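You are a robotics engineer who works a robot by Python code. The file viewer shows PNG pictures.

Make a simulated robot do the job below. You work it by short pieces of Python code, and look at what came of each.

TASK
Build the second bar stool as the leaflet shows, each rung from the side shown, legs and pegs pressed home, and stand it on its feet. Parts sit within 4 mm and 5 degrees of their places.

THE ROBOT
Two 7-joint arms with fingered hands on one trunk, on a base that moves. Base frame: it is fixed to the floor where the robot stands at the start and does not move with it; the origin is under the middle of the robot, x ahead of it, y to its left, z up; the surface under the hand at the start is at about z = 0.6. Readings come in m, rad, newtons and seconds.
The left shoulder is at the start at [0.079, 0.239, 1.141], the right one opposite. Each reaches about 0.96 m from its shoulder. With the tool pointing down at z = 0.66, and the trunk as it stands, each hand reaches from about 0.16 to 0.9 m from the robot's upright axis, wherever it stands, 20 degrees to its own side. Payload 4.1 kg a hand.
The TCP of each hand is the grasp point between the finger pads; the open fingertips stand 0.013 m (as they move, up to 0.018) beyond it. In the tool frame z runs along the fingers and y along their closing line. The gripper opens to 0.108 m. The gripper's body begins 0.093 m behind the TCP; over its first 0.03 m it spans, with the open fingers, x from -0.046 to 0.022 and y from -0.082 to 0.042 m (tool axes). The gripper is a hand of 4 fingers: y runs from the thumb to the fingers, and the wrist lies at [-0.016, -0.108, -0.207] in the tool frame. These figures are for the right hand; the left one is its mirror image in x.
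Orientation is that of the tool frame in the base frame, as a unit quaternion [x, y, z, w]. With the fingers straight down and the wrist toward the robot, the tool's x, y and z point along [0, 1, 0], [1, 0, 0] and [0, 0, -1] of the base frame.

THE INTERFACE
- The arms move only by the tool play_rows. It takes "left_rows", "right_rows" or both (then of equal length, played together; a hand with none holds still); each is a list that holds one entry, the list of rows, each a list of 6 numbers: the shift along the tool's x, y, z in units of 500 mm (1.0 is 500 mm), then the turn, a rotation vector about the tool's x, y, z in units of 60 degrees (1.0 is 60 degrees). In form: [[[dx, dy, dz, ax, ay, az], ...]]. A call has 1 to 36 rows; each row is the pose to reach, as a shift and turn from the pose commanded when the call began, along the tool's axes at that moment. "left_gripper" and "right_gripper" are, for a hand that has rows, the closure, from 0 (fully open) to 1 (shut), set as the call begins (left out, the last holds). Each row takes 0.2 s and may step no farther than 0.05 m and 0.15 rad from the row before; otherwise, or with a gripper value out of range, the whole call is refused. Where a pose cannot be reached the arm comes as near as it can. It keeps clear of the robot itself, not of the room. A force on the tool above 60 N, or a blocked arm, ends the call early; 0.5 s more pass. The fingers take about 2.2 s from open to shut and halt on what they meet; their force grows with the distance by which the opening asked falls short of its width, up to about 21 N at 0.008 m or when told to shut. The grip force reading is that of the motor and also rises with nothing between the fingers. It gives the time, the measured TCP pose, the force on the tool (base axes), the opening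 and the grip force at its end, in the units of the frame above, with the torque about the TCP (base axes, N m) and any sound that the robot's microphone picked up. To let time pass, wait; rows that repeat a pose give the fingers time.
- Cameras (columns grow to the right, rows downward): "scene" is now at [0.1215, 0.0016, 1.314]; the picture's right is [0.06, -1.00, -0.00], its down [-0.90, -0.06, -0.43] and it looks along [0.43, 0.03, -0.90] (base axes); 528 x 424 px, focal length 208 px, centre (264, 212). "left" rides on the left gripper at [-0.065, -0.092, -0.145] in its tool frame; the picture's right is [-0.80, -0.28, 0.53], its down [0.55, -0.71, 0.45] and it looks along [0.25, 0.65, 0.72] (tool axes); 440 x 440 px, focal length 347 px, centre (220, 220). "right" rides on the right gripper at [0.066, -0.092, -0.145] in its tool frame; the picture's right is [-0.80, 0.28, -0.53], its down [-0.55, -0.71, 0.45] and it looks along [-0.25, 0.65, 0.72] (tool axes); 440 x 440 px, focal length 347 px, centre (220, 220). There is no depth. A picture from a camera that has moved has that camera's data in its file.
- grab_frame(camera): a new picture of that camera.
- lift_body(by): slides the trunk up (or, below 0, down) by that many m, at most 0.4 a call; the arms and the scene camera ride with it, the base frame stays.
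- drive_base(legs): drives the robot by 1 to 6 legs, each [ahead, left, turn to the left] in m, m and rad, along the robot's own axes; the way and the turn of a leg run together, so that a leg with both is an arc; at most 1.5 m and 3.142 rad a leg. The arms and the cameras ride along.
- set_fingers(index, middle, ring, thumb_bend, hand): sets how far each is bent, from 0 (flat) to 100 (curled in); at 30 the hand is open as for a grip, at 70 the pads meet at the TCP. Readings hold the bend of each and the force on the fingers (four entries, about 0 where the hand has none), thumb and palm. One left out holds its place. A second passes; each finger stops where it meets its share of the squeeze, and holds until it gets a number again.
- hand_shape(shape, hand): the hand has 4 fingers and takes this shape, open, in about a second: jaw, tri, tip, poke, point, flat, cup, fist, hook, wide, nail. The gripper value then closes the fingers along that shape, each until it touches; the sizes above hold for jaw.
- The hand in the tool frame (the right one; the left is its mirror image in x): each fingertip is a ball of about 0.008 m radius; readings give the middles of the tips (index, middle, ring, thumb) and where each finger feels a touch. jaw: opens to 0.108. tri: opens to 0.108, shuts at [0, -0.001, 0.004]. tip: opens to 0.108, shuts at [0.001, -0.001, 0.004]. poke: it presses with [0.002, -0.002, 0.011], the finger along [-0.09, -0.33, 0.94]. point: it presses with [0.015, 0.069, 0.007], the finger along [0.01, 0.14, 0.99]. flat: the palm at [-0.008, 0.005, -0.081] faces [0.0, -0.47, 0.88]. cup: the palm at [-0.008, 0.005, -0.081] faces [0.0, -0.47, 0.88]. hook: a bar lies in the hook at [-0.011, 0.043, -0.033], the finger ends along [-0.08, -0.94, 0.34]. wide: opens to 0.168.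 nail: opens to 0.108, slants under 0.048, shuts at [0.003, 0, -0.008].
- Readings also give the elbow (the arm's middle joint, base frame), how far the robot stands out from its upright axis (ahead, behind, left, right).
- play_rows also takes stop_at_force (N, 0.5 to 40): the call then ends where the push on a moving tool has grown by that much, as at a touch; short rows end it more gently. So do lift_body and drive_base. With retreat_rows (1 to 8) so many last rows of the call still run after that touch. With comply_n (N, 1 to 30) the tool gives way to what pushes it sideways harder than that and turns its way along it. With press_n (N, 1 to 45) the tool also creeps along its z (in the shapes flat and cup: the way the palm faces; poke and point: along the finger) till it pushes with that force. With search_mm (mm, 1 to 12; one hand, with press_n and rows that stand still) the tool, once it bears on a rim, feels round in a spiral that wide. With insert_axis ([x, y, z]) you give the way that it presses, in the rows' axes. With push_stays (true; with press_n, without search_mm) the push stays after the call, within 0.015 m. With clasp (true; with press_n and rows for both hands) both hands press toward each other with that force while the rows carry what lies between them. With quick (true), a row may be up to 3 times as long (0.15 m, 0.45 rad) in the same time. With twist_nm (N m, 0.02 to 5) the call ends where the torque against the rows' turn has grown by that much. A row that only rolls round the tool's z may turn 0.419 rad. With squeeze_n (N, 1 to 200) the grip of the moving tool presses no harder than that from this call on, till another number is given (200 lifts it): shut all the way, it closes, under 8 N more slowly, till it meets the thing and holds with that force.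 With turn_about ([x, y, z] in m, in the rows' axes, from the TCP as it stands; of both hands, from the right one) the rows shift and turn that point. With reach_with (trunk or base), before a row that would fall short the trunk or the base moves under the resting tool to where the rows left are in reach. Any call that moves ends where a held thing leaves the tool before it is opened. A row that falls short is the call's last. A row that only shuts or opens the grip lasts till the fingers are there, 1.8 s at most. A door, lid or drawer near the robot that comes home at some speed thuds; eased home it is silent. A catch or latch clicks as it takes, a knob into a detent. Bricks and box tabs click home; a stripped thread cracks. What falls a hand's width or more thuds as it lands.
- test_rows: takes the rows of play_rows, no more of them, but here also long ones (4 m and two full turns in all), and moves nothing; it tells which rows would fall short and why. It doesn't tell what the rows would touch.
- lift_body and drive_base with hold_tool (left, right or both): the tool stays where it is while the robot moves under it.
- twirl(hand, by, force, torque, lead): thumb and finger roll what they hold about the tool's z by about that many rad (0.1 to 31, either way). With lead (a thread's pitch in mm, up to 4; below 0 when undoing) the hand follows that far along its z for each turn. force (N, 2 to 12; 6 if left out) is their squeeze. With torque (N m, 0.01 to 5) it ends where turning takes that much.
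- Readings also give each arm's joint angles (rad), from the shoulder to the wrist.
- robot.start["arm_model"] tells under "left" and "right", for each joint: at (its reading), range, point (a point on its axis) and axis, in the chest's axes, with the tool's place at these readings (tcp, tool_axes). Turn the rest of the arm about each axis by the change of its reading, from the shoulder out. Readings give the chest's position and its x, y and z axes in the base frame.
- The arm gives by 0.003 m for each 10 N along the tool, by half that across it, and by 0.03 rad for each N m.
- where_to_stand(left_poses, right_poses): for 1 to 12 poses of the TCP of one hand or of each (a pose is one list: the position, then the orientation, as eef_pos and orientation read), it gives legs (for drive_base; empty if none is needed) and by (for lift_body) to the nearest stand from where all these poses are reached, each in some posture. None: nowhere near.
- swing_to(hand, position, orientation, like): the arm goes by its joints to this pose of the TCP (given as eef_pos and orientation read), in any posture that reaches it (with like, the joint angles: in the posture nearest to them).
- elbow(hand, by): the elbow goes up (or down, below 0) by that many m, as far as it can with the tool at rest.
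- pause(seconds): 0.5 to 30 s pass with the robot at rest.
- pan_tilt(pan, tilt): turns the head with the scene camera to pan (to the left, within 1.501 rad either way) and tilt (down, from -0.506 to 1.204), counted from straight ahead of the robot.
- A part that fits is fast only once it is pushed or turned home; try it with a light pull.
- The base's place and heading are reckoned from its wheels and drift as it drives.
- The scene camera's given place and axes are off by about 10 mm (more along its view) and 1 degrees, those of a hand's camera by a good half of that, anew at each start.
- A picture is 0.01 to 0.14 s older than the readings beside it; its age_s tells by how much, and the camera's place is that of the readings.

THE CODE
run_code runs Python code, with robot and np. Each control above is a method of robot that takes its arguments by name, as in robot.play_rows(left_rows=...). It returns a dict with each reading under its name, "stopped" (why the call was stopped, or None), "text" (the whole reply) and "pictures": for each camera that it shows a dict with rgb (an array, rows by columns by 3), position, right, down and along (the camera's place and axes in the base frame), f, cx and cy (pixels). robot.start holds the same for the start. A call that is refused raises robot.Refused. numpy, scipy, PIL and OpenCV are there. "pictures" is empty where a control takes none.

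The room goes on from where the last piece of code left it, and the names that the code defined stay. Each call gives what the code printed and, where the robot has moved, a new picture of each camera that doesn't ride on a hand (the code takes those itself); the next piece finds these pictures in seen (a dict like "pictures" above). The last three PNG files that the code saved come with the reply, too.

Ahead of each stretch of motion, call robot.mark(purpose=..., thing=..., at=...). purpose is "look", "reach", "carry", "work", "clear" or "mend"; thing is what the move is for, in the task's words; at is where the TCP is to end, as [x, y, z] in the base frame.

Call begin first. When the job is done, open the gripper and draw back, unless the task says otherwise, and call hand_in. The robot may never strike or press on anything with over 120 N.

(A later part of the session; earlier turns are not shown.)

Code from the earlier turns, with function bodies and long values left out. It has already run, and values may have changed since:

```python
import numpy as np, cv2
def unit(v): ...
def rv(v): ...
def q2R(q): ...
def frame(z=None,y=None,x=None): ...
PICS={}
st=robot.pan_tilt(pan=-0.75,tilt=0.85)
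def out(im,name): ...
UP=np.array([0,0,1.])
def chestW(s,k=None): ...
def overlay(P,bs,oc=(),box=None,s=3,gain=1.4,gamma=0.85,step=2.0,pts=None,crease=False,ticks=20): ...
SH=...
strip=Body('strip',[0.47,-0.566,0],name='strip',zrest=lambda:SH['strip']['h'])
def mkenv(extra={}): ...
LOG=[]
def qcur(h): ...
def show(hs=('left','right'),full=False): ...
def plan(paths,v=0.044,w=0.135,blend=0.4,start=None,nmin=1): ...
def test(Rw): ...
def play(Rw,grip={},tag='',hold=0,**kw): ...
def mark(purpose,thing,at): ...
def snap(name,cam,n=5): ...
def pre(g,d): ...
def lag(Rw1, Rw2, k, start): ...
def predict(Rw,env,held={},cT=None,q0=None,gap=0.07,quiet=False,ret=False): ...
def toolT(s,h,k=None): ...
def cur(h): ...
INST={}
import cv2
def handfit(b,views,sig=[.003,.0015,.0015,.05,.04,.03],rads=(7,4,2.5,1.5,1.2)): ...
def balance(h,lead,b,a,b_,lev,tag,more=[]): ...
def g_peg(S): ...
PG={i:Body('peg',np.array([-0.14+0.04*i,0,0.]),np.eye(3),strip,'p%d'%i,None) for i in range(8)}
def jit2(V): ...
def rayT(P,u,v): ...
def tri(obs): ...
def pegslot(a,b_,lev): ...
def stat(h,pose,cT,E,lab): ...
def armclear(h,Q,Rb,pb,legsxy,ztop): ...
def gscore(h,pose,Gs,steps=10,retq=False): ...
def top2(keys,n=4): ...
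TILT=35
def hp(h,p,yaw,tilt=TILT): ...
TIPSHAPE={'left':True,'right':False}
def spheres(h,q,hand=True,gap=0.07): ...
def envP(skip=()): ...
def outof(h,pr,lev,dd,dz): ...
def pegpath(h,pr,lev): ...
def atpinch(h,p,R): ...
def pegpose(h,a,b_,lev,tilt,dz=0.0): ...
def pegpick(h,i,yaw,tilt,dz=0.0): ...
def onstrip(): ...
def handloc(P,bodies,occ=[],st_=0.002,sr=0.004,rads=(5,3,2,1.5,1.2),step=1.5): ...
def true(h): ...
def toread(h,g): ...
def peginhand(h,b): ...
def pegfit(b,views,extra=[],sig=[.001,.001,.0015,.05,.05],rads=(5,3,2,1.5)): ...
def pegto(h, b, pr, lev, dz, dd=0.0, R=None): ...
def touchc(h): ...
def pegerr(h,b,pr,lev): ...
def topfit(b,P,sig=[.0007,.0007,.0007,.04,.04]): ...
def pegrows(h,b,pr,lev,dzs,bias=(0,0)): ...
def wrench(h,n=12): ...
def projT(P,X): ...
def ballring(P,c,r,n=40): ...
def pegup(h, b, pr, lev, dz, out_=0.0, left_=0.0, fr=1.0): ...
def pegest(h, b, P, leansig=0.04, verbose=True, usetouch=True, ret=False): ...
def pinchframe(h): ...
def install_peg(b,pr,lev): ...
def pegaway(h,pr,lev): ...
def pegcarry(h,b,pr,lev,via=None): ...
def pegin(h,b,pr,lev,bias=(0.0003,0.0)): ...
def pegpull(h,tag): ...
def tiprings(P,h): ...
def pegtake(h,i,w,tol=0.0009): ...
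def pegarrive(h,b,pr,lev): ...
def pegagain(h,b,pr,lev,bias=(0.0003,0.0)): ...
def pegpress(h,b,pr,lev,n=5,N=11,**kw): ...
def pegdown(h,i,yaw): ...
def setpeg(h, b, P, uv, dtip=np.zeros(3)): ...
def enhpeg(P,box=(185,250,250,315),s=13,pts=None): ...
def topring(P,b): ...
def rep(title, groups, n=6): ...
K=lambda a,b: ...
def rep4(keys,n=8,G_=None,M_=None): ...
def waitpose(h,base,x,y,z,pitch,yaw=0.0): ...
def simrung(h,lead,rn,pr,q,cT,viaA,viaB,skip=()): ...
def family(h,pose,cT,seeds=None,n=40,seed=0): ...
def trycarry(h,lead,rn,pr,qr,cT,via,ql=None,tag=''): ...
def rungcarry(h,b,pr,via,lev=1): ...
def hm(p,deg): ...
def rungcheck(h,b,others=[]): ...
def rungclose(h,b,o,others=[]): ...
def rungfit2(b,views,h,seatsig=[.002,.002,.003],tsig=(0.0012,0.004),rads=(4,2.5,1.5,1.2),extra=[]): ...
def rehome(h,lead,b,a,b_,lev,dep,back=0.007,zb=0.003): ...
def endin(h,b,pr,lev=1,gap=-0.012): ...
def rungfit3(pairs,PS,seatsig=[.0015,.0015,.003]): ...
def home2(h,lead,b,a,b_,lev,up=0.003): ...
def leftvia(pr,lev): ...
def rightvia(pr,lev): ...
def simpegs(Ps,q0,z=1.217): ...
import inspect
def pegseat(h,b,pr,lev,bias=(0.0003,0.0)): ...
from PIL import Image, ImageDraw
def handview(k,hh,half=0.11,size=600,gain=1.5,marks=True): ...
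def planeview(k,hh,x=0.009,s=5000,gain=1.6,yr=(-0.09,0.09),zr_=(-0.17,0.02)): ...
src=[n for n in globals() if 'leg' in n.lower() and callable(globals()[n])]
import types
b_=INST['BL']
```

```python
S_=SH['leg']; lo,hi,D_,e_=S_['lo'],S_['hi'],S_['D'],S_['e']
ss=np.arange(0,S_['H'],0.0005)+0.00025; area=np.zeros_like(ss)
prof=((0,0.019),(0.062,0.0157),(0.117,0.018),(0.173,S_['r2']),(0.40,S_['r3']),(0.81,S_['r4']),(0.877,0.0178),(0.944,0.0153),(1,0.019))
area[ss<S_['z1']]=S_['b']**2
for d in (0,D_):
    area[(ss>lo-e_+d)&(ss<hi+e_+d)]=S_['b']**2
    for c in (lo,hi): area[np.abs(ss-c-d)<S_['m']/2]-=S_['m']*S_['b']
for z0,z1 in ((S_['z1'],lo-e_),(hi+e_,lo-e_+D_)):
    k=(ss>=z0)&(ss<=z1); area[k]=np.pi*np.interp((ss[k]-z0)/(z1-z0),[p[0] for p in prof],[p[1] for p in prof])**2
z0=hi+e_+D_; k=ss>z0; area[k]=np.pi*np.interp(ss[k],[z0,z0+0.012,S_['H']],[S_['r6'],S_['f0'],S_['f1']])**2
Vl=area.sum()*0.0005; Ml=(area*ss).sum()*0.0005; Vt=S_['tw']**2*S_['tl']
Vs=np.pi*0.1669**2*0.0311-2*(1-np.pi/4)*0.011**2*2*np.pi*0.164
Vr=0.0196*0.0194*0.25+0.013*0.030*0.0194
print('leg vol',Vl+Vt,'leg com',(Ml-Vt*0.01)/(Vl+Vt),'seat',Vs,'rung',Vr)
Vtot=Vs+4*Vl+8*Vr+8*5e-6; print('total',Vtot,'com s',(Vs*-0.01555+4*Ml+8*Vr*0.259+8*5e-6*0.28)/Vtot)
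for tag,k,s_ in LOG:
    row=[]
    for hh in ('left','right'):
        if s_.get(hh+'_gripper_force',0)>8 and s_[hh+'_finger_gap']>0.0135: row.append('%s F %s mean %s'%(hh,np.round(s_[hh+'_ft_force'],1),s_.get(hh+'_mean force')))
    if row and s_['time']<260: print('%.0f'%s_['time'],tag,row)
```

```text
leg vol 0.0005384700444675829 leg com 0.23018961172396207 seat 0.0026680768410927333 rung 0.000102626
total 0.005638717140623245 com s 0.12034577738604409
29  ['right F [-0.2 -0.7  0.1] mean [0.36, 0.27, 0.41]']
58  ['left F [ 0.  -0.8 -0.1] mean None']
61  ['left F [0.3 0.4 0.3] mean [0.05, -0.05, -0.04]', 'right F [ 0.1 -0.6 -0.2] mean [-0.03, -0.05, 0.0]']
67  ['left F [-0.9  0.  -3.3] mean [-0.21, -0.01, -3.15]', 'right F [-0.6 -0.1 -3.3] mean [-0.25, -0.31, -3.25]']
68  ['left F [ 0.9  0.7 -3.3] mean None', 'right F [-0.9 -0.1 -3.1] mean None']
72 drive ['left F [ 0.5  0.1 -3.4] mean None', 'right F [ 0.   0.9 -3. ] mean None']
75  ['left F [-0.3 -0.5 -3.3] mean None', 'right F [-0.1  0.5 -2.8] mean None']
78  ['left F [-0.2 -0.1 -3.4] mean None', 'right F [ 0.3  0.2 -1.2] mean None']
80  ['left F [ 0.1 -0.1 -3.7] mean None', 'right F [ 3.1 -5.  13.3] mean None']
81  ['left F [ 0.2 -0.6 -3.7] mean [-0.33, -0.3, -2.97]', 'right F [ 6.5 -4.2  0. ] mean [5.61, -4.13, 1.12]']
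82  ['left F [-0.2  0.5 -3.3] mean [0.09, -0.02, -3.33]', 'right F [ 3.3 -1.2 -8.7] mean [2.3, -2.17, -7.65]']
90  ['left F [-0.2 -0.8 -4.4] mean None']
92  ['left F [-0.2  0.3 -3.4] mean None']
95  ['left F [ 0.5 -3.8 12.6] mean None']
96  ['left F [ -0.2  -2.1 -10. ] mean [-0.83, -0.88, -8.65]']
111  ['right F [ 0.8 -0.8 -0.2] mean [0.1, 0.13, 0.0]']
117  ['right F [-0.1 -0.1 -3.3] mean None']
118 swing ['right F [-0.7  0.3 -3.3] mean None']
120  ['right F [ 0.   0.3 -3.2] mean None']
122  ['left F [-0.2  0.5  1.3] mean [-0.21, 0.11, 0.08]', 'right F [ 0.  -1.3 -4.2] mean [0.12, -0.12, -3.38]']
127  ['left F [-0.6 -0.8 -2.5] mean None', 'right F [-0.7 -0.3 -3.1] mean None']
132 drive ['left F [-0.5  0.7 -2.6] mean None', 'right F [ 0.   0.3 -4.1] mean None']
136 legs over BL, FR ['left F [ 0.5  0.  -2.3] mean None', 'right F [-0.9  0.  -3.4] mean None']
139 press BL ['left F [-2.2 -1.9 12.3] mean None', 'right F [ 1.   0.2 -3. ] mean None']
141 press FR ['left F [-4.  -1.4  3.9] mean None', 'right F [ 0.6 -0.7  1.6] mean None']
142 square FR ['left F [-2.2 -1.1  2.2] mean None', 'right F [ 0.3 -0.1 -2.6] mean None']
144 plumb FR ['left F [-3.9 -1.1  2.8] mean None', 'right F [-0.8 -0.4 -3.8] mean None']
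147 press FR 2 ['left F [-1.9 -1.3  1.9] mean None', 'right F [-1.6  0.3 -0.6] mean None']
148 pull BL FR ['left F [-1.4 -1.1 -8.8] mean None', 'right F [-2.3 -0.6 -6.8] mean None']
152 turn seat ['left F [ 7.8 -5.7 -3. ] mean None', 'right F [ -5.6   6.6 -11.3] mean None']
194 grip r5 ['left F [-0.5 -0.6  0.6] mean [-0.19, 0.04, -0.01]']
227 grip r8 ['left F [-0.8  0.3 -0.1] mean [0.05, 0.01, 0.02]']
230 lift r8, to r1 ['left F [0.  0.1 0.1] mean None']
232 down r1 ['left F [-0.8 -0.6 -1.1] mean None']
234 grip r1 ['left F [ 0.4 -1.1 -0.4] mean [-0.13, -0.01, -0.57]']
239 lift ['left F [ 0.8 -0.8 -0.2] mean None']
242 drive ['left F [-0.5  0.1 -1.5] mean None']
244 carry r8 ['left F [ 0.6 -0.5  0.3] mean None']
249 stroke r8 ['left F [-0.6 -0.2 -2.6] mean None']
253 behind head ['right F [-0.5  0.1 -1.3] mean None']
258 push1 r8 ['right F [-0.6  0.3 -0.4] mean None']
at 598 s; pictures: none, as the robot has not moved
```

```python
def staxes():
    Lp,Rp=INST['BL'].pose()[0],INST['FR'].pose()[0]; ev=unit(Lp-Rp); return (Lp+Rp)/2,np.cross(ev,UP),ev,Lp,Rp
BC=np.array([0,0.002,-0.060])
def fgrasp(h,psi,sT=0.113,back=0.0,side=0.0):
    c,eu,ev,Lp,Rp=staxes(); sg=1 if h=='right' else -1; a=np.radians(37-psi)
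    z=np.cos(a)*ev*sg-np.sin(a)*eu; R=frame(z=z,x=sg*UP); leg=(Rp if h=='right' else Lp)+UP*sT
    return leg-R@(BC+[0,side,back]),R
def stoolsph():
    X=[];r=[]; c,eu,ev,Lp,Rp=staxes()
    for n,b_ in INST.items():
        p,R=b_.pose()
        if b_.kind=='leg':
            for s in np.arange(0.02,0.5,0.03).tolist()+[0.487]: X.append(p+UP*s); r.append(0.016 if s>0.4 else 0.026)
        elif b_.kind=='rung':
            for s in np.linspace(0,0.245,10): X.append(p+R[:,0]*s); r.append(0.014)
    for a in np.linspace(0,2*np.pi,36,endpoint=False): X.append(c+0.1515*np.array([np.cos(a),np.sin(a),0])-UP*0.0155); r.append(0.0175)
    return np.array(X),np.array(r)
def flippath(th,u1=0.43,v1=-0.81,uE=0.49,zhi=1.06,sT=0.113):
    # place of the axis (middle between the two grips) against the turn
    c=staxes()[0]+UP*sT; d=np.degrees(th); from scipy.interpolate import PchipInterpolator as PI
    u=PI([0,20,55,120,150,180],[c[0]-0.01,c[0]-0.06,u1,u1,u1+0.025,uE])(d)
    v=PI([0,55,180],[c[1]+0.005,v1,v1])(d)
    z=PI([0,15,45,90,130,158,180],[c[2]+0.04,c[2]+0.09,c[2]+0.15,0.96,zhi-0.02,zhi,zhi-0.012])(d)
    return np.array([u,v,z])
def flipposes(g,ths,**k):
    c,eu,ev,_,_=staxes(); c=c+UP*k.get('sT',0.113); o={h:[] for h in g}; Ts=[]
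    for th in ths:
        Rr=rv(ev*th); a=flippath(th,**k); Ts.append((a-Rr@c,Rr))
        for h in g: o[h].append((a+Rr@(g[h][0]-c),Rr@g[h][1]))
    return o,Ts
ths=np.radians(np.linspace(0,180,37))
Xs,rs=stoolsph()
TS0=dict(TIPSHAPE); TIPSHAPE['left']=TIPSHAPE['right']=False
cT=chestW(st); E0=mkenv({'strip':envP()['strip']})
for psi in (0,10,20,30):
    g={h:fgrasp(h,psi) for h in ('left','right')}; o,Ts=flipposes(g,ths); print('psi',psi)
    for h in g:
        Qs=family(h,g[h],cT)
        for q_ in Qs[:3]:
            qq={'left':qcur('left'),'right':qcur('right')}; qq[h]=q_
            qe,W=predict({h:o[h]},E0,{},cT,qq,0.01,True,True); w=W[h]
            print('     ->',h,'err %.3f m %.2f'%(w['err'],w['margin']),qe[h].round(2),' '.join('%s:%s@%d=%.3f'%(k,v[1],v[2],v[0]) for k,v in w['worst'].items() if v[0]<0.05 and k!='other'))
TIPSHAPE.update(TS0)
```

```text
psi 0
   m 0.47 [ 0.48  0.12 -0.17  0.92  1.83 -1.38 -0.22] elbow [ 0.28  0.27 -0.32]
   m 0.41 [ 0.94  0.37 -2.13  0.86  0.85  1.21  1.92] elbow [ 0.39  0.31 -0.22]
   m 0.39 [ 0.61  0.32 -0.7   0.84  2.41 -1.18 -0.39] elbow [ 0.32  0.31 -0.29]
   m 0.33 [ 0.49 -0.07  0.27  0.92  1.4  -1.61 -0.2 ] elbow [ 0.27  0.2  -0.33]
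   m 0.32 [ 0.8   0.38 -1.77  0.77  0.44  1.15  2.09] elbow [ 0.35  0.32 -0.25]
     -> left err 0.020 m 0.00 [ 0.77  1.06 -0.89  1.99  2.86 -0.57  3.  ] 
     -> left err 0.182 m 0.00 [ 1.43  0.83 -2.57  2.51  1.61  1.27  3.  ] 
     -> left err 0.020 m 0.00 [ 0.77  1.06 -0.89  1.99  2.86 -0.57  3.  ] 
psi 10
   m 0.50 [ 0.36  0.09 -0.13  1.11  1.77 -1.22 -0.14] elbow [ 0.24  0.26 -0.35]
   m 0.49 [ 0.95  0.44 -2.07  1.09  1.03  1.05  1.72] elbow [ 0.39  0.33 -0.21]
   m 0.49 [ 0.66  0.44 -1.48  0.94  0.3   0.91  2.07] elbow [ 0.32  0.35 -0.28]
   m 0.46 [ 0.51  0.36 -0.67  1.03  2.4  -0.95 -0.36] elbow [ 0.29  0.34 -0.31]
   m 0.30 [ 0.47  0.27 -0.85  0.75 -0.5   1.05  2.42] elbow [ 0.27  0.3  -0.32]
   m 0.27 [ 0.38 -0.13  0.28  1.11  1.39 -1.48 -0.14] elbow [ 0.23  0.19 -0.34]
   m 0.27 [ 0.96  0.4  -1.83  0.72 -2.45 -1.1  -0.99] elbow [ 0.4   0.31 -0.21]
   m 0.22 [ 1.05  0.33 -2.17  0.67 -2.1  -1.22 -1.06] elbow [ 0.41  0.29 -0.19]
     -> left err 0.021 m 0.00 [ 0.83  1.02 -0.92  1.88  2.86 -0.8   3.  ] 
     -> left err 0.185 m 0.00 [ 1.48  0.86 -2.57  2.51  1.64  1.1   3.  ] 
     -> left err 0.185 m 0.00 [ 1.48  0.86 -2.57  2.51  1.64  1.1   3.  ] 
   m 0.45 [ 0.4   0.35  0.06  0.9   1.91 -1.56 -0.24] elbow [ 0.25 -0.36 -0.32]
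   m 0.39 [ 0.83  0.65 -2.11  0.84  0.83  1.41  1.93] elbow [ 0.35 -0.41 -0.21]
   m 0.37 [ 0.48  0.55 -0.45  0.82  2.41 -1.38 -0.4 ] elbow [ 0.27 -0.41 -0.28]
   m 0.27 [ 0.42  0.2   0.42  0.91  1.57 -1.74 -0.2 ] elbow [ 0.26 -0.31 -0.33]
   m 0.27 [ 0.63  0.64 -1.55  0.72  0.31  1.34  2.14] elbow [ 0.3  -0.42 -0.25]
     -> right err 0.023 m 0.00 [ 0.69  1.13 -0.77  1.81  2.86 -1.02  3.  ] 
     -> right err 0.167 m 0.00 [ 1.56  1.1  -2.57  2.51  1.73  0.82  3.  ] 
     -> right err 0.023 m 0.00 [ 0.69  1.13 -0.77  1.81  2.86 -1.02  3.  ] 
psi 20
   m 0.62 [ 0.9   0.5  -1.95  1.25  1.19  0.91  1.51] elbow [ 0.38  0.36 -0.21]
   m 0.59 [ 0.49  0.42 -1.18  1.04  0.1   0.72  2.09] elbow [ 0.27  0.35 -0.31]
   m 0.47 [ 0.42  0.37 -0.64  1.18  2.39 -0.74 -0.36] elbow [ 0.25  0.35 -0.32]
   m 0.46 [ 0.26  0.06 -0.11  1.25  1.71 -1.06 -0.1 ] elbow [ 0.2   0.25 -0.36]
   m 0.46 [ 0.37  0.27 -0.78  0.91 -0.49  0.84  2.39] elbow [ 0.23  0.31 -0.34]
   m 0.43 [ 0.88  0.47 -1.67  0.88 -2.43 -0.91 -1.12] elbow [ 0.38  0.34 -0.22]
   m 0.37 [ 1.    0.41 -2.05  0.82 -2.03 -1.07 -1.22] elbow [ 0.4   0.31 -0.19]
   m 0.23 [ 0.28 -0.18  0.26  1.24  1.37 -1.33 -0.11] elbow [ 0.2   0.18 -0.36]
     -> left err 0.188 m 0.00 [ 1.54  0.9  -2.57  2.51  1.67  0.91  3.  ] 
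     -> left err 0.188 m 0.00 [ 1.54  0.9  -2.57  2.51  1.67  0.91  3.  ] 
     -> left err 0.022 m 0.00 [ 0.91  0.97 -0.97  1.76  2.86 -1.02  3.  ] 
   m 0.62 [ 0.28  0.31  0.11  1.09  1.89 -1.39 -0.17] elbow [ 0.21 -0.35 -0.34]
   m 0.48 [ 0.85  0.73 -2.08  1.07  0.99  1.26  1.76] elbow [ 0.34 -0.44 -0.19]
   m 0.45 [ 0.49  0.68 -1.25  0.9   0.18  1.11  2.15] elbow [ 0.26 -0.44 -0.27]
   m 0.45 [ 0.35  0.56 -0.38  1.02  2.41 -1.16 -0.36] elbow [ 0.23 -0.42 -0.3 ]
   m 0.36 [ 0.34  0.1   0.53  1.1   1.49 -1.64 -0.13] elbow [ 0.23 -0.28 -0.35]
   m 0.32 [ 0.36  0.53 -0.75  0.77 -0.36  1.2   2.38] elbow [ 0.23 -0.4  -0.31]
   m 0.26 [ 0.84  0.69 -1.77  0.71 -2.47 -1.29 -0.96] elbow [ 0.35 -0.42 -0.19]
     -> right err 0.024 m 0.00 [ 0.79  1.09 -0.84  1.71  2.86 -1.23  3.  ] 
     -> right err 0.141 m 0.00 [ 0.79  1.09 -0.84  1.71  2.86 -1.23  3.  ] 
     -> right err 0.141 m 0.00 [ 0.79  1.09 -0.84  1.71  2.86 -1.23  3.  ] 
psi 30
   m 0.82 [ 0.8   0.54 -1.75  1.36  1.32  0.77  1.27] elbow [ 0.35  0.38 -0.23]
   m 0.64 [ 0.32  0.31 -0.88  1.09 -0.17  0.59  2.16] elbow [ 0.21  0.33 -0.35]
   m 0.50 [ 0.87  0.49 -1.76  0.95 -2.09 -0.88 -1.37] elbow [ 0.37  0.35 -0.22]
   m 0.47 [ 0.34  0.36 -0.61  1.29  2.39 -0.54 -0.38] elbow [ 0.23  0.35 -0.34]
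   m 0.45 [ 1.01  0.46 -2.12  1.37  1.63  1.04  1.24] elbow [ 0.4   0.33 -0.19]
   m 0.42 [ 0.18  0.02 -0.12  1.35  1.66 -0.89 -0.07] elbow [ 0.17  0.24 -0.37]
     -> left err 0.023 m 0.00 [ 0.98  0.91 -1.01  1.65  2.86 -1.23  3.  ] 
     -> left err 0.023 m 0.00 [ 0.98  0.91 -1.01  1.65  2.86 -1.23  3.  ] 
     -> left err 0.000 m 0.21 [ 1.75  0.79 -2.21  1.49 -2.51 -1.42  2.38] 
   m 0.69 [ 0.19  0.28  0.11  1.24  1.89 -1.19 -0.13] elbow [ 0.17 -0.34 -0.35]
   m 0.57 [ 0.33  0.64 -0.95  1.02  0.02  0.92  2.19] elbow [ 0.21 -0.44 -0.29]
   m 0.53 [ 0.84  0.78 -2.04  1.24  1.18  1.15  1.59] elbow [ 0.34 -0.45 -0.18]
   m 0.48 [ 0.26  0.53 -0.67  0.93 -0.33  0.99  2.36] elbow [ 0.19 -0.41 -0.32]
   m 0.46 [ 0.25  0.55 -0.33  1.17  2.41 -0.95 -0.34] elbow [ 0.19 -0.42 -0.31]
   m 0.43 [ 0.76  0.77 -1.62  0.88 -2.43 -1.1  -1.06] elbow [ 0.33 -0.45 -0.2 ]
   m 0.38 [ 0.29 -0.02  0.64  1.25  1.4  -1.56 -0.1 ] elbow [ 0.21 -0.24 -0.36]
   m 0.37 [ 0.9   0.71 -2.04  0.82 -2.05 -1.26 -1.16] elbow [ 0.36 -0.42 -0.18]
     -> right err 0.023 m 0.00 [ 0.89  1.04 -0.91  1.61  2.86 -1.42  3.  ] 
     -> right err 0.084 m 0.00 [ 0.89  1.04 -0.91  1.61  2.86 -1.42  3.  ] 
     -> right err 0.084 m 0.00 [ 0.89  1.04 -0.91  1.61  2.86 -1.42  3.  ]
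at 598 s; pictures: none, as the robot has not moved
```

```python
for tag,k,s_ in LOG:
    for hh in ('left','right'):
        if s_.get(hh+'_gripper_force',0)>8 and s_[hh+'_finger_gap']>0.0135 and s_['time']<175:
            R_t=q2R(s_[hh+'_orientation']); Ft=R_t.T@np.array(s_[hh+'_ft_force']); Mt=R_t.T@np.array(s_[hh+'_moment']); T_=np.array(s_[hh+'_fingertips'])
            print('%.0f %-10s %s F %s M %s ff %s y %s grip %.1f'%(s_['time'],tag[:10],hh[0],Ft.round(1),Mt.round(2),s_[hh+'_finger forces'],(T_[:,1]*1000).round(0),s_[hh+'_gripper_force']))
print(robot.start['text'])
```

```text
29            r F [-0.6 -0.5 -0.1] M [ 0.03  0.03 -0.05] ff [3.3, 1.8, 1.6, 0.0, 7.3, 0.0] y [ 12.  13.  13. -20.] grip 21.3
58            l F [ 0.3 -0.7  0.1] M [-0.05  0.02  0.02] ff [4.1, 0.7, 1.4, 0.0, 6.8, 0.0] y [ 20.  21.  21. -28.] grip 20.6
61            l F [-0.4  0.3 -0.3] M [-0.01 -0.03  0.04] ff [12.1, 5.2, 2.9, 0.0, 20.3, 0.1] y [ 19.  20.  21. -26.] grip 20.4
61            r F [ 0.1 -0.6  0.2] M [ 0.01  0.01 -0.04] ff [10.5, 5.7, 4.0, 0.0, 20.0, 0.1] y [ 21.  20.  21. -24.] grip 20.7
67            l F [ 3.3  0.1 -0.9] M [-0.03  0.01  0.02] ff [10.6, 6.4, 2.5, 0.0, 18.5, 0.1] y [ 18.  20.  21. -25.] grip 20.6
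67            r F [ 3.3 -0.3 -0.5] M [-0.03 -0.01 -0.02] ff [11.1, 5.7, 2.3, 0.0, 19.0, 0.0] y [ 21.  22.  22. -24.] grip 21.1
68            l F [3.  0.9 1.6] M [-0.01 -0.05 -0.  ] ff [10.2, 6.4, 2.2, 0.0, 18.5, 0.0] y [ 18.  20.  21. -25.] grip 21.0
68            r F [ 3.2 -0.6 -0.1] M [-0.02 -0.02  0.01] ff [11.3, 5.5, 2.4, 0.0, 19.0, 0.0] y [ 21.  21.  22. -23.] grip 21.5
72 drive      l F [3.2 0.2 1.3] M [ 0.01  0.01 -0.01] ff [10.3, 6.6, 2.4, 0.0, 18.6, 0.0] y [ 18.  20.  21. -25.] grip 21.4
72 drive      r F [3.  0.8 0. ] M [-0.02 -0.02 -0.01] ff [10.7, 5.5, 2.2, 0.1, 18.2, 0.1] y [ 21.  21.  22. -25.] grip 20.6
75            l F [ 3.2 -0.5  0.6] M [ 0.01  0.01 -0.02] ff [10.1, 6.6, 2.5, 0.0, 18.5, 0.0] y [ 18.  21.  21. -25.] grip 20.6
75            r F [2.8 0.1 0. ] M [-0.01 -0.03 -0.01] ff [10.3, 5.7, 2.2, 0.1, 17.9, 0.1] y [ 21.  21.  22. -24.] grip 20.9
78            l F [ 3.3 -0.1  0.7] M [-0.   -0.05  0.01] ff [10.1, 6.4, 2.3, 0.0, 18.2, 0.0] y [ 18.  21.  21. -25.] grip 20.5
78            r F [1.2 0.4 0.2] M [-0.01 -0.02 -0.03] ff [10.2, 5.5, 2.3, 0.0, 17.8, 0.1] y [ 21.  21.  22. -24.] grip 20.8
80            l F [ 3.5 -0.1  1.1] M [ 0.01 -0.03  0.03] ff [10.5, 6.4, 1.8, 0.0, 17.7, 0.1] y [ 19.  21.  21. -25.] grip 20.4
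80            r F [-14.1   0.8   3.4] M [ 0.03 -0.01 -0.01] ff [10.5, 4.8, 1.9, 0.0, 16.7, 0.0] y [ 20.  21.  22. -23.] grip 21.1
81            l F [ 3.5 -0.6  1.2] M [ 0.    0.02 -0.  ] ff [10.4, 6.1, 2.3, 0.0, 18.1, 0.0] y [ 19.  21.  20. -26.] grip 21.0
81            r F [-1.2  4.2  6.4] M [-0.02  0.01  0.03] ff [11.8, 5.6, 2.3, 0.0, 16.6, 0.2] y [ 20.  21.  22. -23.] grip 20.9
82            l F [3.3 0.5 0.6] M [ 0.   -0.01  0.02] ff [10.4, 5.9, 2.3, 0.1, 18.1, 0.1] y [ 19.  20.  20. -26.] grip 21.2
82            r F [8.1 2.5 4. ] M [-0.13  0.02  0.03] ff [11.2, 5.1, 2.2, 0.1, 17.2, 0.0] y [ 20.  21.  22. -23.] grip 21.6
90            l F [ 4.1 -0.5  1.8] M [-0.02 -0.01  0.04] ff [9.2, 6.3, 2.2, 0.0, 17.4, 0.1] y [ 17.  20.  20. -26.] grip 20.9
92            l F [ 3.3 -0.   0.7] M [-0.02 -0.    0.  ] ff [9.2, 6.3, 2.2, 0.0, 17.4, 0.0] y [ 17.  20.  20. -26.] grip 21.4
95            l F [-13.1  -1.1  -0.2] M [-0.02 -0.03 -0.04] ff [10.2, 5.9, 2.6, 0.1, 19.1, 0.0] y [ 17.  20.  20. -25.] grip 20.8
96            l F [ 9.  -1.2  4.8] M [-0.02  0.04  0.03] ff [8.7, 5.2, 2.7, 0.0, 17.2, 0.1] y [ 17.  20.  20. -25.] grip 20.5
111            r F [-0.4 -1.1  0.2] M [ 0.04  0.01 -0.04] ff [10.1, 5.7, 3.4, 0.0, 19.2, 0.1] y [ 21.  21.  23. -26.] grip 21.3
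117            r F [-3.3 -0.1 -0. ] M [ 0.   -0.01 -0.  ] ff [9.7, 5.6, 3.6, 0.0, 18.8, 0.0] y [ 21.  22.  23. -26.] grip 21.0
118 swing      r F [-3.3 -0.4  0.6] M [-0.01 -0.01  0.03] ff [10.9, 5.1, 3.6, 0.0, 19.6, 0.0] y [ 21.  22.  23. -26.] grip 20.9
120            r F [-3.2  0.2  0.3] M [ 0.   -0.02 -0.03] ff [10.0, 5.5, 3.5, 0.0, 18.8, 0.0] y [ 21.  21.  23. -26.] grip 20.9
122            l F [ 0.  -0.5 -1.3] M [-0.04 -0.03  0.  ] ff [5.6, 2.6, 1.3, 0.0, 10.0, 0.0] y [ 20.  21.  23. -26.] grip 20.5
122            r F [-4.2 -0.7 -1.1] M [-0.01 -0.    0.01] ff [10.0, 5.5, 3.5, 0.0, 18.7, 0.0] y [ 20.  21.  23. -26.] grip 21.2
127            l F [ 2.5 -0.9  0.3] M [0.   0.01 0.01] ff [10.6, 5.7, 3.5, 0.0, 19.8, 0.1] y [ 19.  20.  23. -25.] grip 20.5
127            r F [-3.1 -0.7  0.1] M [ 0.01 -0.03 -0.01] ff [10.4, 5.0, 3.5, 0.0, 18.4, 0.0] y [ 20.  21.  23. -27.] grip 21.3
132 drive      l F [ 2.6 -0.1 -0.9] M [ 0.01 -0.03 -0.01] ff [10.4, 5.4, 3.5, 0.0, 19.0, 0.0] y [ 19.  20.  23. -25.] grip 21.0
132 drive      r F [-4.1  0.2  0.3] M [-0.01 -0.    0.  ] ff [9.5, 4.7, 3.4, 0.0, 17.4, 0.0] y [ 20.  21.  23. -26.] grip 21.3
136 legs over  l F [2.3 0.4 0.3] M [ 0.    0.03 -0.01] ff [10.1, 5.0, 3.1, 0.0, 18.1, 0.1] y [ 19.  20.  23. -25.] grip 20.6
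136 legs over  r F [-3.4 -0.9  0.3] M [ 0.02  0.02 -0.05] ff [9.3, 5.0, 3.5, 0.0, 17.4, 0.1] y [ 20.  21.  23. -26.] grip 21.1
139 press BL   l F [-12.4  -2.6  -0. ] M [-0.04  0.04 -0.04] ff [8.8, 6.1, 3.6, 0.0, 19.1, 0.0] y [ 19.  20.  23. -24.] grip 21.6
139 press BL   r F [-3.   1.   0.1] M [0.   0.05 0.03] ff [10.1, 4.5, 3.4, 0.0, 18.0, 0.0] y [ 20.  21.  23. -27.] grip 20.6
141 press FR   l F [-3.9 -4.1 -0.7] M [ 0.01  0.04 -0.01] ff [8.9, 5.0, 3.4, 0.0, 19.6, 0.0] y [ 18.  20.  22. -24.] grip 20.5
141 press FR   r F [ 1.6  0.5 -0.9] M [-0.02  0.02 -0.29] ff [9.3, 8.8, 3.5, 0.0, 17.1, 0.0] y [ 19.  21.  23. -24.] grip 20.9
142 square FR  l F [-2.3 -2.4 -0.1] M [ 0.03  0.   -0.05] ff [9.0, 4.7, 3.3, 0.0, 18.6, 0.1] y [ 18.  19.  22. -24.] grip 20.7
142 square FR  r F [-2.6  0.2 -0.1] M [ 0.02 -0.02  0.01] ff [11.1, 6.1, 2.7, 0.0, 17.1, 0.0] y [ 20.  20.  23. -24.] grip 21.5
144 plumb FR   l F [-2.8 -3.9 -0.8] M [ 0.03  0.02 -0.01] ff [8.9, 4.7, 3.3, 0.0, 18.7, 0.0] y [ 18.  19.  22. -24.] grip 21.0
144 plumb FR   r F [-3.7 -1.1  0.3] M [-0.01  0.05 -0.05] ff [10.9, 4.1, 2.7, 0.0, 16.7, 0.1] y [ 20.  21.  23. -24.] grip 21.2
147 press FR 2 l F [-2.  -2.2  0.2] M [ 0.    0.   -0.01] ff [8.7, 4.5, 4.1, 0.1, 19.3, 0.0] y [ 18.  19.  22. -24.] grip 21.1
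147 press FR 2 r F [-0.4 -1.4  0.9] M [ 0.03  0.02 -0.04] ff [10.6, 7.1, 3.0, 0.1, 18.5, 0.0] y [ 19.  20.  23. -24.] grip 21.3
148 pull BL FR l F [ 8.7 -1.9  1. ] M [ 0.02 -0.    0.03] ff [8.5, 3.6, 3.3, 0.0, 17.8, 0.1] y [ 17.  19.  22. -25.] grip 21.0
148 pull BL FR r F [-6.6 -2.7  0.9] M [-0.04 -0.01 -0.07] ff [9.2, 5.1, 2.5, 0.0, 18.0, 0.1] y [ 20.  20.  23. -24.] grip 21.2
152 turn seat  l F [ 2.3 -2.8  9.4] M [-0.17  0.05  0.08] ff [7.8, 2.5, 5.6, 0.0, 19.0, 0.0] y [ 14.  16.  24. -20.] grip 20.7
152 turn seat  r F [-10.8   3.5   8.6] M [ 0.13 -0.    0.04] ff [11.4, 4.8, 4.2, 0.0, 15.4, 0.0] y [ 21.  21.  24. -22.] grip 21.0
time: 0.0
left_eef_pos: [0.5375, 0.0895, 0.865]
left_orientation: [0.707, 0.708, -0.001, 0.0]
left_ft_force: [0.0, 0.1, -0.4]
left_moment: [-0.03, -0.03, -0.05]
left_finger_gap: 0.1075
left_gripper_force: 0.0
left_shape: jaw
left_bend: [30.0, 30.0, 30.0, 30.0]
left_finger forces: [0.0, 0.0, 0.0, 0.0, 0.0, 0.0]
left_fingertips: [[-0.0088, 0.0614, 0.0041], [0.0095, 0.0623, 0.0041], [0.028, 0.0622, -0.0006], [0.0067, -0.0608, 0.002]]
left_joint angles: [0.408, -0.105, -0.422, 2.178, -0.267, -1.993, 0.391]
left_elbow: [0.2453, 0.1735, 0.7972]
right_eef_pos: [0.4926, -0.4887, 0.932]
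right_orientation: [0.707, 0.707, 0.0, 0.0]
right_ft_force: [-0.7, 0.0, -0.3]
right_moment: [0.01, -0.02, -0.03]
right_finger_gap: 0.1078
right_gripper_force: 0.0
right_shape: jaw
right_bend: [30.0, 30.0, 30.0, 30.0]
right_finger forces: [0.1, 0.0, 0.0, 0.0, 0.0, 0.1]
right_fingertips: [[0.0088, 0.0612, 0.0031], [-0.0101, 0.0618, 0.0048], [-0.0288, 0.062, 0.0002], [-0.0073, -0.0618, 0.0019]]
right_joint angles: [-0.099, 1.244, 0.243, 2.297, 1.047, -1.351, 0.597]
right_elbow: [0.0778, -0.6042, 1.0241]
trunk travel left (down, up): [-0.646, 0.294]
robot x, y, heading: [0.0009, 0.001, 0.002]
stands out: [0.619, 0.289, 0.307, 0.688]
chest position: [0.004, -0.0019, 1.1388]
chest axes: [[1.0, 0.0, -0.0026], [0.0, 1.0, 0.002], [0.0026, -0.002, 1.0]]
head pan, tilt: [0.063, 1.121]
at 598 s; pictures: none, as the robot has not moved
```

```python
from scipy.interpolate import PchipInterpolator as PI
ST=0.108
def flip2(g,ths,u1=0.625,v1=-0.80,uE=0.53,zhi=1.07,sT=ST):
    c,eu,ev,_,_=staxes(); c=c+UP*sT; o={h:[] for h in g}; Ts=[]; d=np.degrees(ths)
    u=PI([0,15,55,115,150,180],[c[0],c[0]+0.005,u1,u1,0.5*(u1+uE),uE])(d)
    v=PI([0,25,70,180],[c[1],c[1]+0.01,v1,v1])(d)
    z=PI([0,15,45,90,130,158,180],[c[2]+0.04,c[2]+0.11,c[2]+0.20,1.01,zhi-0.01,zhi,zhi-0.015])(d)
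    for k,th in enumerate(ths):
        Rr=rv(-ev*th); a=np.array([u[k],v[k],z[k]]); Ts.append((a-Rr@c,Rr))
        for h in g: o[h].append((a+Rr@(g[h][0]-c),Rr@g[h][1]))
    return o,Ts
TS0=dict(TIPSHAPE); TIPSHAPE['left']=TIPSHAPE['right']=False
for psi in (10,20,30):
    g={h:fgrasp(h,psi,ST) for h in ('left','right')}; o,Ts=flip2(g,ths); print('psi',psi)
    for h in g:
        import io,contextlib
        with contextlib.redirect_stdout(io.StringIO()): Qs=family(h,g[h],cT)
        for q_ in Qs[:5]:
            qq={'left':qcur('left'),'right':qcur('right')}; qq[h]=q_
            qe,W=predict({h:o[h]},E0,{},cT,qq,0.01,True,True); w=W[h]
            print('  ',h[0],q_.round(2),'-> err %.3f m %.2f'%(w['err'],w['margin']),qe[h].round(2),' '.join('%s:%s@%d=%.3f'%(k,v[1],v[2],v[0]) for k,v in w['worst'].items() if v[0]<0.05 and k!='other'))
TIPSHAPE.update(TS0)
```

```text
psi 10
   l [ 0.94  0.43 -2.07  1.06  1.02  1.06  1.73] -> err 0.000 m 0.53 [ 1.05  1.05 -1.43  1.73  0.12  0.88 -0.54] 
   l [ 0.37  0.09 -0.12  1.08  1.77 -1.23 -0.16] -> err 0.000 m 0.42 [ 0.5   0.23  0.1   1.88  1.87 -1.59 -2.35] 
   l [ 0.66  0.43 -1.49  0.91  0.3   0.93  2.07] -> err 0.000 m 0.88 [ 0.66  0.77 -0.73  1.57 -0.59  1.06  0.03] 
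   l [ 0.51  0.35 -0.66  1.01  2.4  -0.97 -0.38] -> err 0.000 m 0.45 [ 0.51  0.45 -0.09  1.87  2.03 -1.36 -2.44] 
   l [ 0.39 -0.13  0.29  1.08  1.38 -1.49 -0.16] -> err 0.000 m 0.26 [ 0.5   0.23  0.1   1.88  1.87 -1.6  -2.35] body:up@0=0.043
   r [ 0.41  0.35  0.07  0.86  1.9  -1.57 -0.26] -> err 0.000 m 0.38 [ 0.47  0.4   0.14  1.82  2.05 -1.61 -2.41] 
   r [ 0.82  0.64 -2.11  0.8   0.83  1.42  1.94] -> err 0.000 m 0.49 [ 0.94  1.14 -1.34  1.67  0.05  1.05 -0.48] 
   r [ 0.49  0.54 -0.45  0.78  2.41 -1.4  -0.42] -> err 0.000 m 0.42 [ 0.47  0.46  0.09  1.82  2.09 -1.55 -2.44] 
   r [ 0.44  0.19  0.44  0.88  1.54 -1.74 -0.23] -> err 0.000 m 0.27 [ 0.47  0.4   0.14  1.82  2.05 -1.61 -2.41] 
   r [ 0.63  0.62 -1.56  0.68  0.32  1.36  2.14] -> err 0.000 m 0.74 [ 0.62  0.9  -0.71  1.54 -0.48  1.18 -0.05] 
psi 20
   l [ 0.9   0.49 -1.96  1.22  1.18  0.92  1.52] -> err 0.000 m 0.65 [ 1.13  0.99 -1.51  1.6   0.09  1.1  -0.51] 
   l [ 0.49  0.4  -1.19  1.02  0.1   0.74  2.09] -> err 0.000 m 0.64 [ 0.68  0.64 -0.61  1.42 -0.71  1.35  0.1 ] leaf:wr@23=0.041
   l [ 0.42  0.36 -0.63  1.15  2.39 -0.76 -0.37] -> err 0.000 m 0.42 [ 0.58  0.38 -0.04  1.74  2.09 -1.58 -2.46] 
   l [ 0.27  0.05 -0.1   1.22  1.71 -1.07 -0.12] -> err 0.000 m 0.36 [ 0.57  0.34 -0.    1.75  2.06 -1.63 -2.44] leaf:wr@17=0.050
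   l [ 0.37  0.26 -0.78  0.88 -0.49  0.86  2.37] -> err 0.000 m 0.47 [ 0.61  0.44 -0.31  1.38 -0.97  1.54  0.26] leaf:wr@22=0.029 strip:wr@0=0.035
   r [ 0.29  0.31  0.11  1.06  1.89 -1.39 -0.19] -> err 0.000 m 0.30 [ 0.55  0.51  0.01  1.69  2.23 -1.66 -2.52] 
   r [ 0.84  0.71 -2.08  1.04  0.99  1.27  1.77] -> err 0.000 m 0.50 [ 1.07  1.09 -1.48  1.55  0.05  1.26 -0.5 ] 
   r [ 0.36  0.55 -0.38  0.99  2.41 -1.17 -0.37] -> err 0.000 m 0.36 [ 0.55  0.54 -0.02  1.68  2.25 -1.63 -2.53] 
   r [ 0.49  0.67 -1.26  0.87  0.18  1.13  2.15] -> err 0.000 m 0.52 [ 0.64  0.77 -0.6   1.4  -0.6   1.45  0.03] 
   r [ 0.35  0.09  0.54  1.08  1.48 -1.65 -0.15] -> err 0.000 m 0.28 [ 0.55  0.51  0.02  1.69  2.23 -1.66 -2.51] 
psi 30
   l [ 0.79  0.53 -1.76  1.34  1.31  0.78  1.29] -> err 0.000 m 0.49 [ 1.13  0.9  -1.46  1.45 -0.03  1.32 -0.43] leaf:wr@18=0.037
   l [ 0.32  0.3  -0.88  1.06 -0.17  0.6   2.15] -> err 0.000 m 0.39 [ 0.72  0.54 -0.55  1.29 -0.76  1.6   0.12] leaf:wr@24=0.020
   l [ 0.33  0.35 -0.6   1.27  2.39 -0.56 -0.39] -> err 0.000 m 0.32 [ 0.67  0.46 -0.17  1.6   2.27 -1.66 -2.57] leaf:wr@19=0.032
   l [ 0.76  0.5  -1.5   0.96 -2.39 -0.77 -1.27] -> err 0.064 m 0.00 [ 1.48  0.86 -1.55  1.24 -2.86 -1.5  -3.  ] leaf:wr@20=0.039
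   l [ 0.89  0.46 -1.83  0.92 -2.02 -0.92 -1.38] -> err 0.064 m 0.00 [ 1.48  0.86 -1.55  1.24 -2.86 -1.5  -3.  ] leaf:wr@20=0.040
   r [ 0.19  0.28  0.11  1.21  1.89 -1.2  -0.14] -> err 0.000 m 0.19 [ 0.64  0.59 -0.13  1.55  2.38 -1.75 -2.62] 
   r [ 0.33  0.63 -0.95  0.99  0.02  0.93  2.18] -> err 0.000 m 0.30 [ 0.72  0.72 -0.64  1.29 -0.59  1.65  0.01] 
   r [ 0.83  0.76 -2.04  1.22  1.17  1.16  1.59] -> err 0.000 m 0.33 [ 1.11  1.02 -1.49  1.42 -0.01  1.46 -0.47] 
   r [ 0.27  0.52 -0.67  0.91 -0.33  1.    2.35] -> err 0.000 m 0.25 [ 0.69  0.67 -0.55  1.27 -0.67  1.69  0.06] 
   r [ 0.25  0.55 -0.33  1.15  2.41 -0.97 -0.35] -> err 0.000 m 0.23 [ 0.65  0.6  -0.15  1.55  2.4  -1.73 -2.64]
at 598 s; pictures: none, as the robot has not moved
```

```python
h='left'
def fapproach(h,psi0=10,dpsi=30,n=5,back=0.105,end=0.0):
    return [fgrasp(h,psi0+dpsi*t**1.0,ST,end+(back-end)*t) for t in np.linspace(1,0,n)]
first,v1=pegaway(h,'RB',1)
for wz,bk,ps in ((0.93,0.17,40),(0.93,0.17,55),(0.9,0.17,70)):
    wp=fgrasp(h,ps,ST,bk); wp=(np.r_[wp[0][:2],wz],wp[1])
    Rw=plan({h:v1+[leftvia('RB',1)[1],wp]},start={h:first[-1]}); RwL={h:first+Rw[h]}
    print(wp[0]); TIPSHAPE['left']=True
    qe=predict(RwL,envP(),{},gap=0.026)
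    TIPSHAPE['left']=False
    ap=fapproach(h); qe2=predict(plan({h:ap},start={h:wp}),envP((0,1)),{},cT,qe,0.108)
    g={hh:fgrasp(hh,10,ST) for hh in ('left','right')}; o,Ts=flip2(g,ths); predict({h:o[h]},E0,{},cT,qe2,0.01)
TIPSHAPE['left']=True
```

```text
[ 0.5394 -0.6273  0.93  ]
  left rows 18 err 0.000/0.00 margin 0.51 qend [ 0.21  0.89 -0.53  2.01  2.01 -0.16  0.43] BR:fing@0=0.002 BL:fing@12=0.055 FL1:fing@11=0.038 RB1:fing@0=0.013 LB1:fing@0=0.009 PFL1:fing@11=0.050 PRB1:fing@0=0.005
  left rows 11 err 0.000/0.00 margin 0.54 qend [ 0.42  0.24 -0.41  1.05  2.08 -1.07 -0.24] seat:palm@10=0.056 BL:palm@10=-0.023 FL0:palm@10=0.007 LB0:palm@10=0.047 PFL0:palm@10=0.022 strip:wr@10=0.044 other:l7@5=-0.010
  left rows 37 err 0.000/0.00 margin 0.49 qend [ 0.5   0.3   0.04  1.87  1.92 -1.52 -2.37] leaf:wr@11=0.055 other:wr@0=0.050
[ 0.5115 -0.6341  0.93  ]
  left rows 19 err 0.000/0.00 margin 0.37 qend [-0.1   0.49 -0.41  2.15  0.57 -0.26  1.42] BR:fing@0=0.002 BL:fing@12=0.045 FL1:fing@11=0.030 RB1:fing@0=0.013 LB1:fing@0=0.009 PFL1:fing@11=0.042 PRB1:fing@0=0.005
  left rows 11 err 0.000/0.00 margin 0.41 qend [ 0.76  0.45 -1.72  0.98  0.59  0.94  1.92] table:wr@10=0.046 seat:palm@10=0.056 BL:palm@10=-0.023 FL0:palm@10=0.007 LB0:palm@10=0.047 PFL0:palm@10=0.022 strip:wr@10=0.029 other:wr@8=-0.055
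  left rows 37 err 0.000/0.00 margin 0.89 qend [ 0.76  0.89 -0.96  1.62 -0.36  0.97 -0.14] leaf:wr@10=0.059 other:wr@0=-0.021
[ 0.4863 -0.6479  0.9   ]
  left rows 20 err 0.000/0.00 margin 0.37 qend [-0.3   0.13 -0.39  2.13  0.13 -0.24  1.47] BR:fing@0=0.002 BL:fing@12=0.034 FL1:fing@11=0.021 RB1:fing@0=0.013 LB1:fing@0=0.009 PFL1:fing@11=0.034 PRB1:fing@0=0.005 body:fa@19=0.043 other:wr@19=0.001
  left rows 10 err 0.000/0.00 margin 0.44 qend [ 0.7   0.44 -1.59  0.94  0.43  0.93  2.01] table:wr@9=0.040 seat:palm@9=0.056 BL:palm@9=-0.023 FL0:palm@9=0.007 LB0:palm@9=0.047 PFL0:palm@9=0.022 strip:wr@9=0.023 other:wr@7=-0.049
  left rows 37 err 0.000/0.00 margin 0.90 qend [ 0.7   0.82 -0.82  1.59 -0.49  1.02 -0.03] other:wr@0=-0.018
at 598 s; pictures: none, as the robot has not moved
```

```python
wp=fgrasp('left',38,ST,0.20); wp=(np.r_[wp[0][:2],0.93],wp[1])
Rw=plan({'left':v1+[leftvia('RB',1)[1],wp]},start={'left':first[-1]}); RwL={'left':first+Rw['left']}
h='right'; i=1; b=PG[i]
P=snap('pk1r1',h); handloc(P,[strip]+onstrip(),[])
g=toread(h,pegpick(h,i,25,TILT,0.0)); c=cur(h); hgt=c[0][2]-g[0][2]
rw=[pre(g,min(hgt,0.035)*0.85),pre(g,0.02),pre(g,0.010),pre(g,0.003),g]
Rw=lag(RwL,{h:rw},len(RwL['left'])-5,{h:c})
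predict(Rw,envP((i,)),{},gap=0.026); print(hgt,(g[0]-c[0]).round(4)); test(Rw)
out(overlay(P,[strip]+onstrip(),s=2),'a.png')
```

```text
pk1r1 n=190 med=0.20
  tool correction [-0.8  0.5 -1.1  5.1  4.6  6.6]
  left rows 18 err 0.000/0.00 margin 0.59 qend [ 0.18  0.88 -0.41  1.92  2.22 -0.33  0.24] BR:fing@0=0.002 FL1:fing@10=0.051 RB1:fing@0=0.013 LB1:fing@0=0.009 PRB1:fing@0=0.005
  right rows 18 err 0.000/0.00 margin 0.66 qend [ 0.58  0.26 -1.63  1.47 -0.29 -0.57  2.01] FR0:fa@0=0.060 strip:fing@17=0.010 p0:fing@16=0.006
0.0366088784381734 [ 0.0002  0.001  -0.0366]
  test: every row is in reach
at 598 s; pictures: scene, a.png
```

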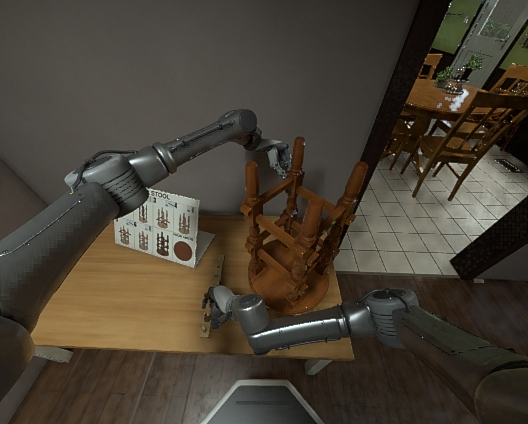

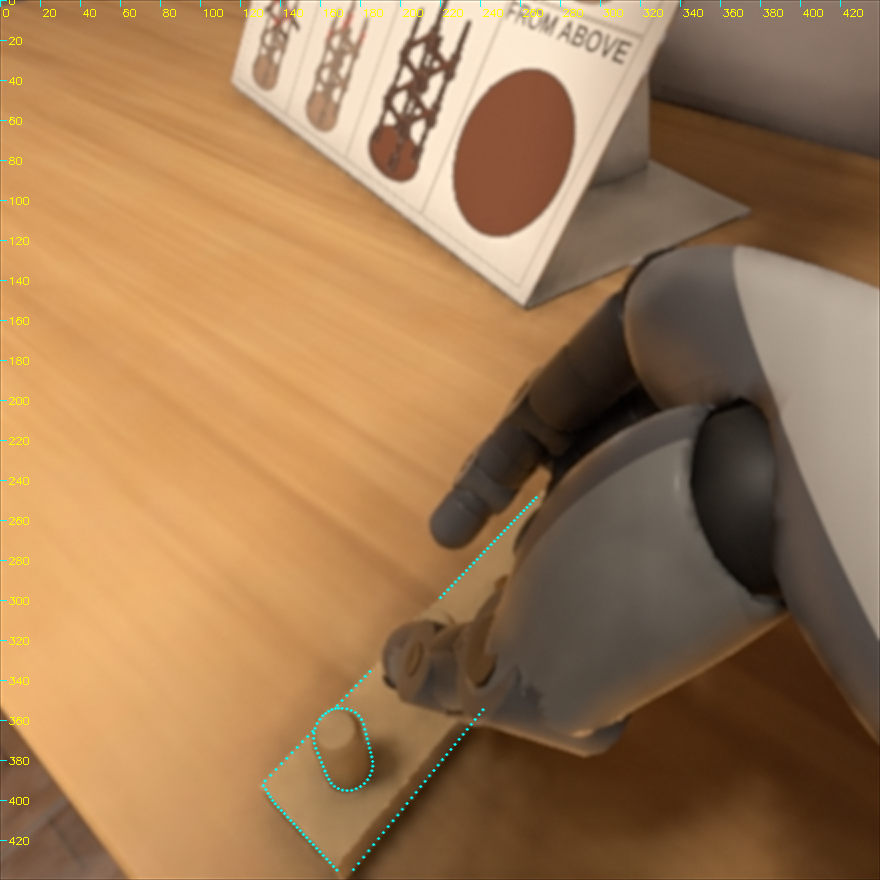

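```python
mark('reach','peg',g[0]); play(Rw,grip={'left':0.76},tag='left back, down p1'); show(('left','right'))
P=snap('pk1r2',h); handloc(P,[strip]+onstrip(),[]); w=peginhand(h,b)
ok=pegtake(h,i,w); print(ok)
```

```text
t=603.3 stopped=None base [-0.029 -0.783  0.038] chest z 1.214 | left joints allow a turn about the tool's z of: [3.142, -3.142] | right joints allow a turn about the tool's z of: [1.396, -5.76]
  left p [ 0.54   -0.5996  0.9324] F [-0.1 -0.5  0. ] M [-0.02  0.02  0.02] gap 0.0251 grip 0.0 ff [0.0, 0.0, 0.0, 0.0, 0.0, 0.0] q [ 0.18  0.88 -0.41  1.94  2.18 -0.32  0.28]
  right p [ 0.3644 -0.5784  0.6374] F [ 0.4 -0.1 -0.6] M [0.01 0.03 0.  ] gap 0.0229 grip 0.0 ff [0.0, 0.0, 0.1, 0.0, 0.1, 0.0] q [ 0.57  0.26 -1.62  1.48 -0.28 -0.58  1.98]
pk1r2 n=256 med=0.20
  tool correction [-1.2  1.4 -0.9  1.1  2.   4.3]
  peg centre from pinch (tool mm) [-0.2 -0.5 -0.9] world [-0.2 -0.8  0.6] axis in pinch frame [ 0.571  0.002 -0.821]
pk1r3 n=258 med=0.20
  tool correction [-1.2  1.4 -0.8  1.2  1.6  4.4]
  peg centre from pinch (tool mm) [-0.2 -0.5 -1. ] world [-0.2 -0.9  0.7] axis in pinch frame [ 0.571  0.002 -0.821]
t=605.5 stopped=None base [-0.029 -0.783  0.038] chest z 1.214 | left_mean force: [0.06, 0.19, -0.07] | right_mean force: [-0.09, 0.41, 0.43] | right_touch: [[-0.0002, 0.006, 0.0026], None, None, [-0.0017, -0.0066, 0.0025]] | right joints allow a turn about the tool's z of: [1.396, -5.76]
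  right p [ 0.3665 -0.5786  0.6391] F [0.4 2.8 2.3] M [ 0.06 -0.01  0.01] gap 0.0082 grip 18.8 ff [14.3, 0.0, 0.0, 0.0, 12.7, 0.0] q [ 0.57  0.26 -1.62  1.47 -0.28 -0.57  1.98]
     tips [[0.0013, 0.0106, 0.0036], [-0.0087, -0.0033, -0.0635], [-0.0279, -0.0047, -0.0723], [0.0, -0.0122, 0.0026]] bend [67.0, 100.0, 100.0, 67.0]
  pk1r3 n=46 top px [217.7 277.4] r 5.29 | pinch pt [-0.6 -0.4  3.5] tip [-18.3  -1.4  26.4] | lean to index 18, pivot 46 mrad
  pk1r4 n=43 top px [223.8 279.7] r 5.27 | pinch pt [-3.2 -0.4  3. ] tip [-19.6  -1.7  26.9] | lean to index 27, pivot -12 mrad
  top moved px [6.1 2.3]
True
at 606 s; pictures: scene, a.png
```

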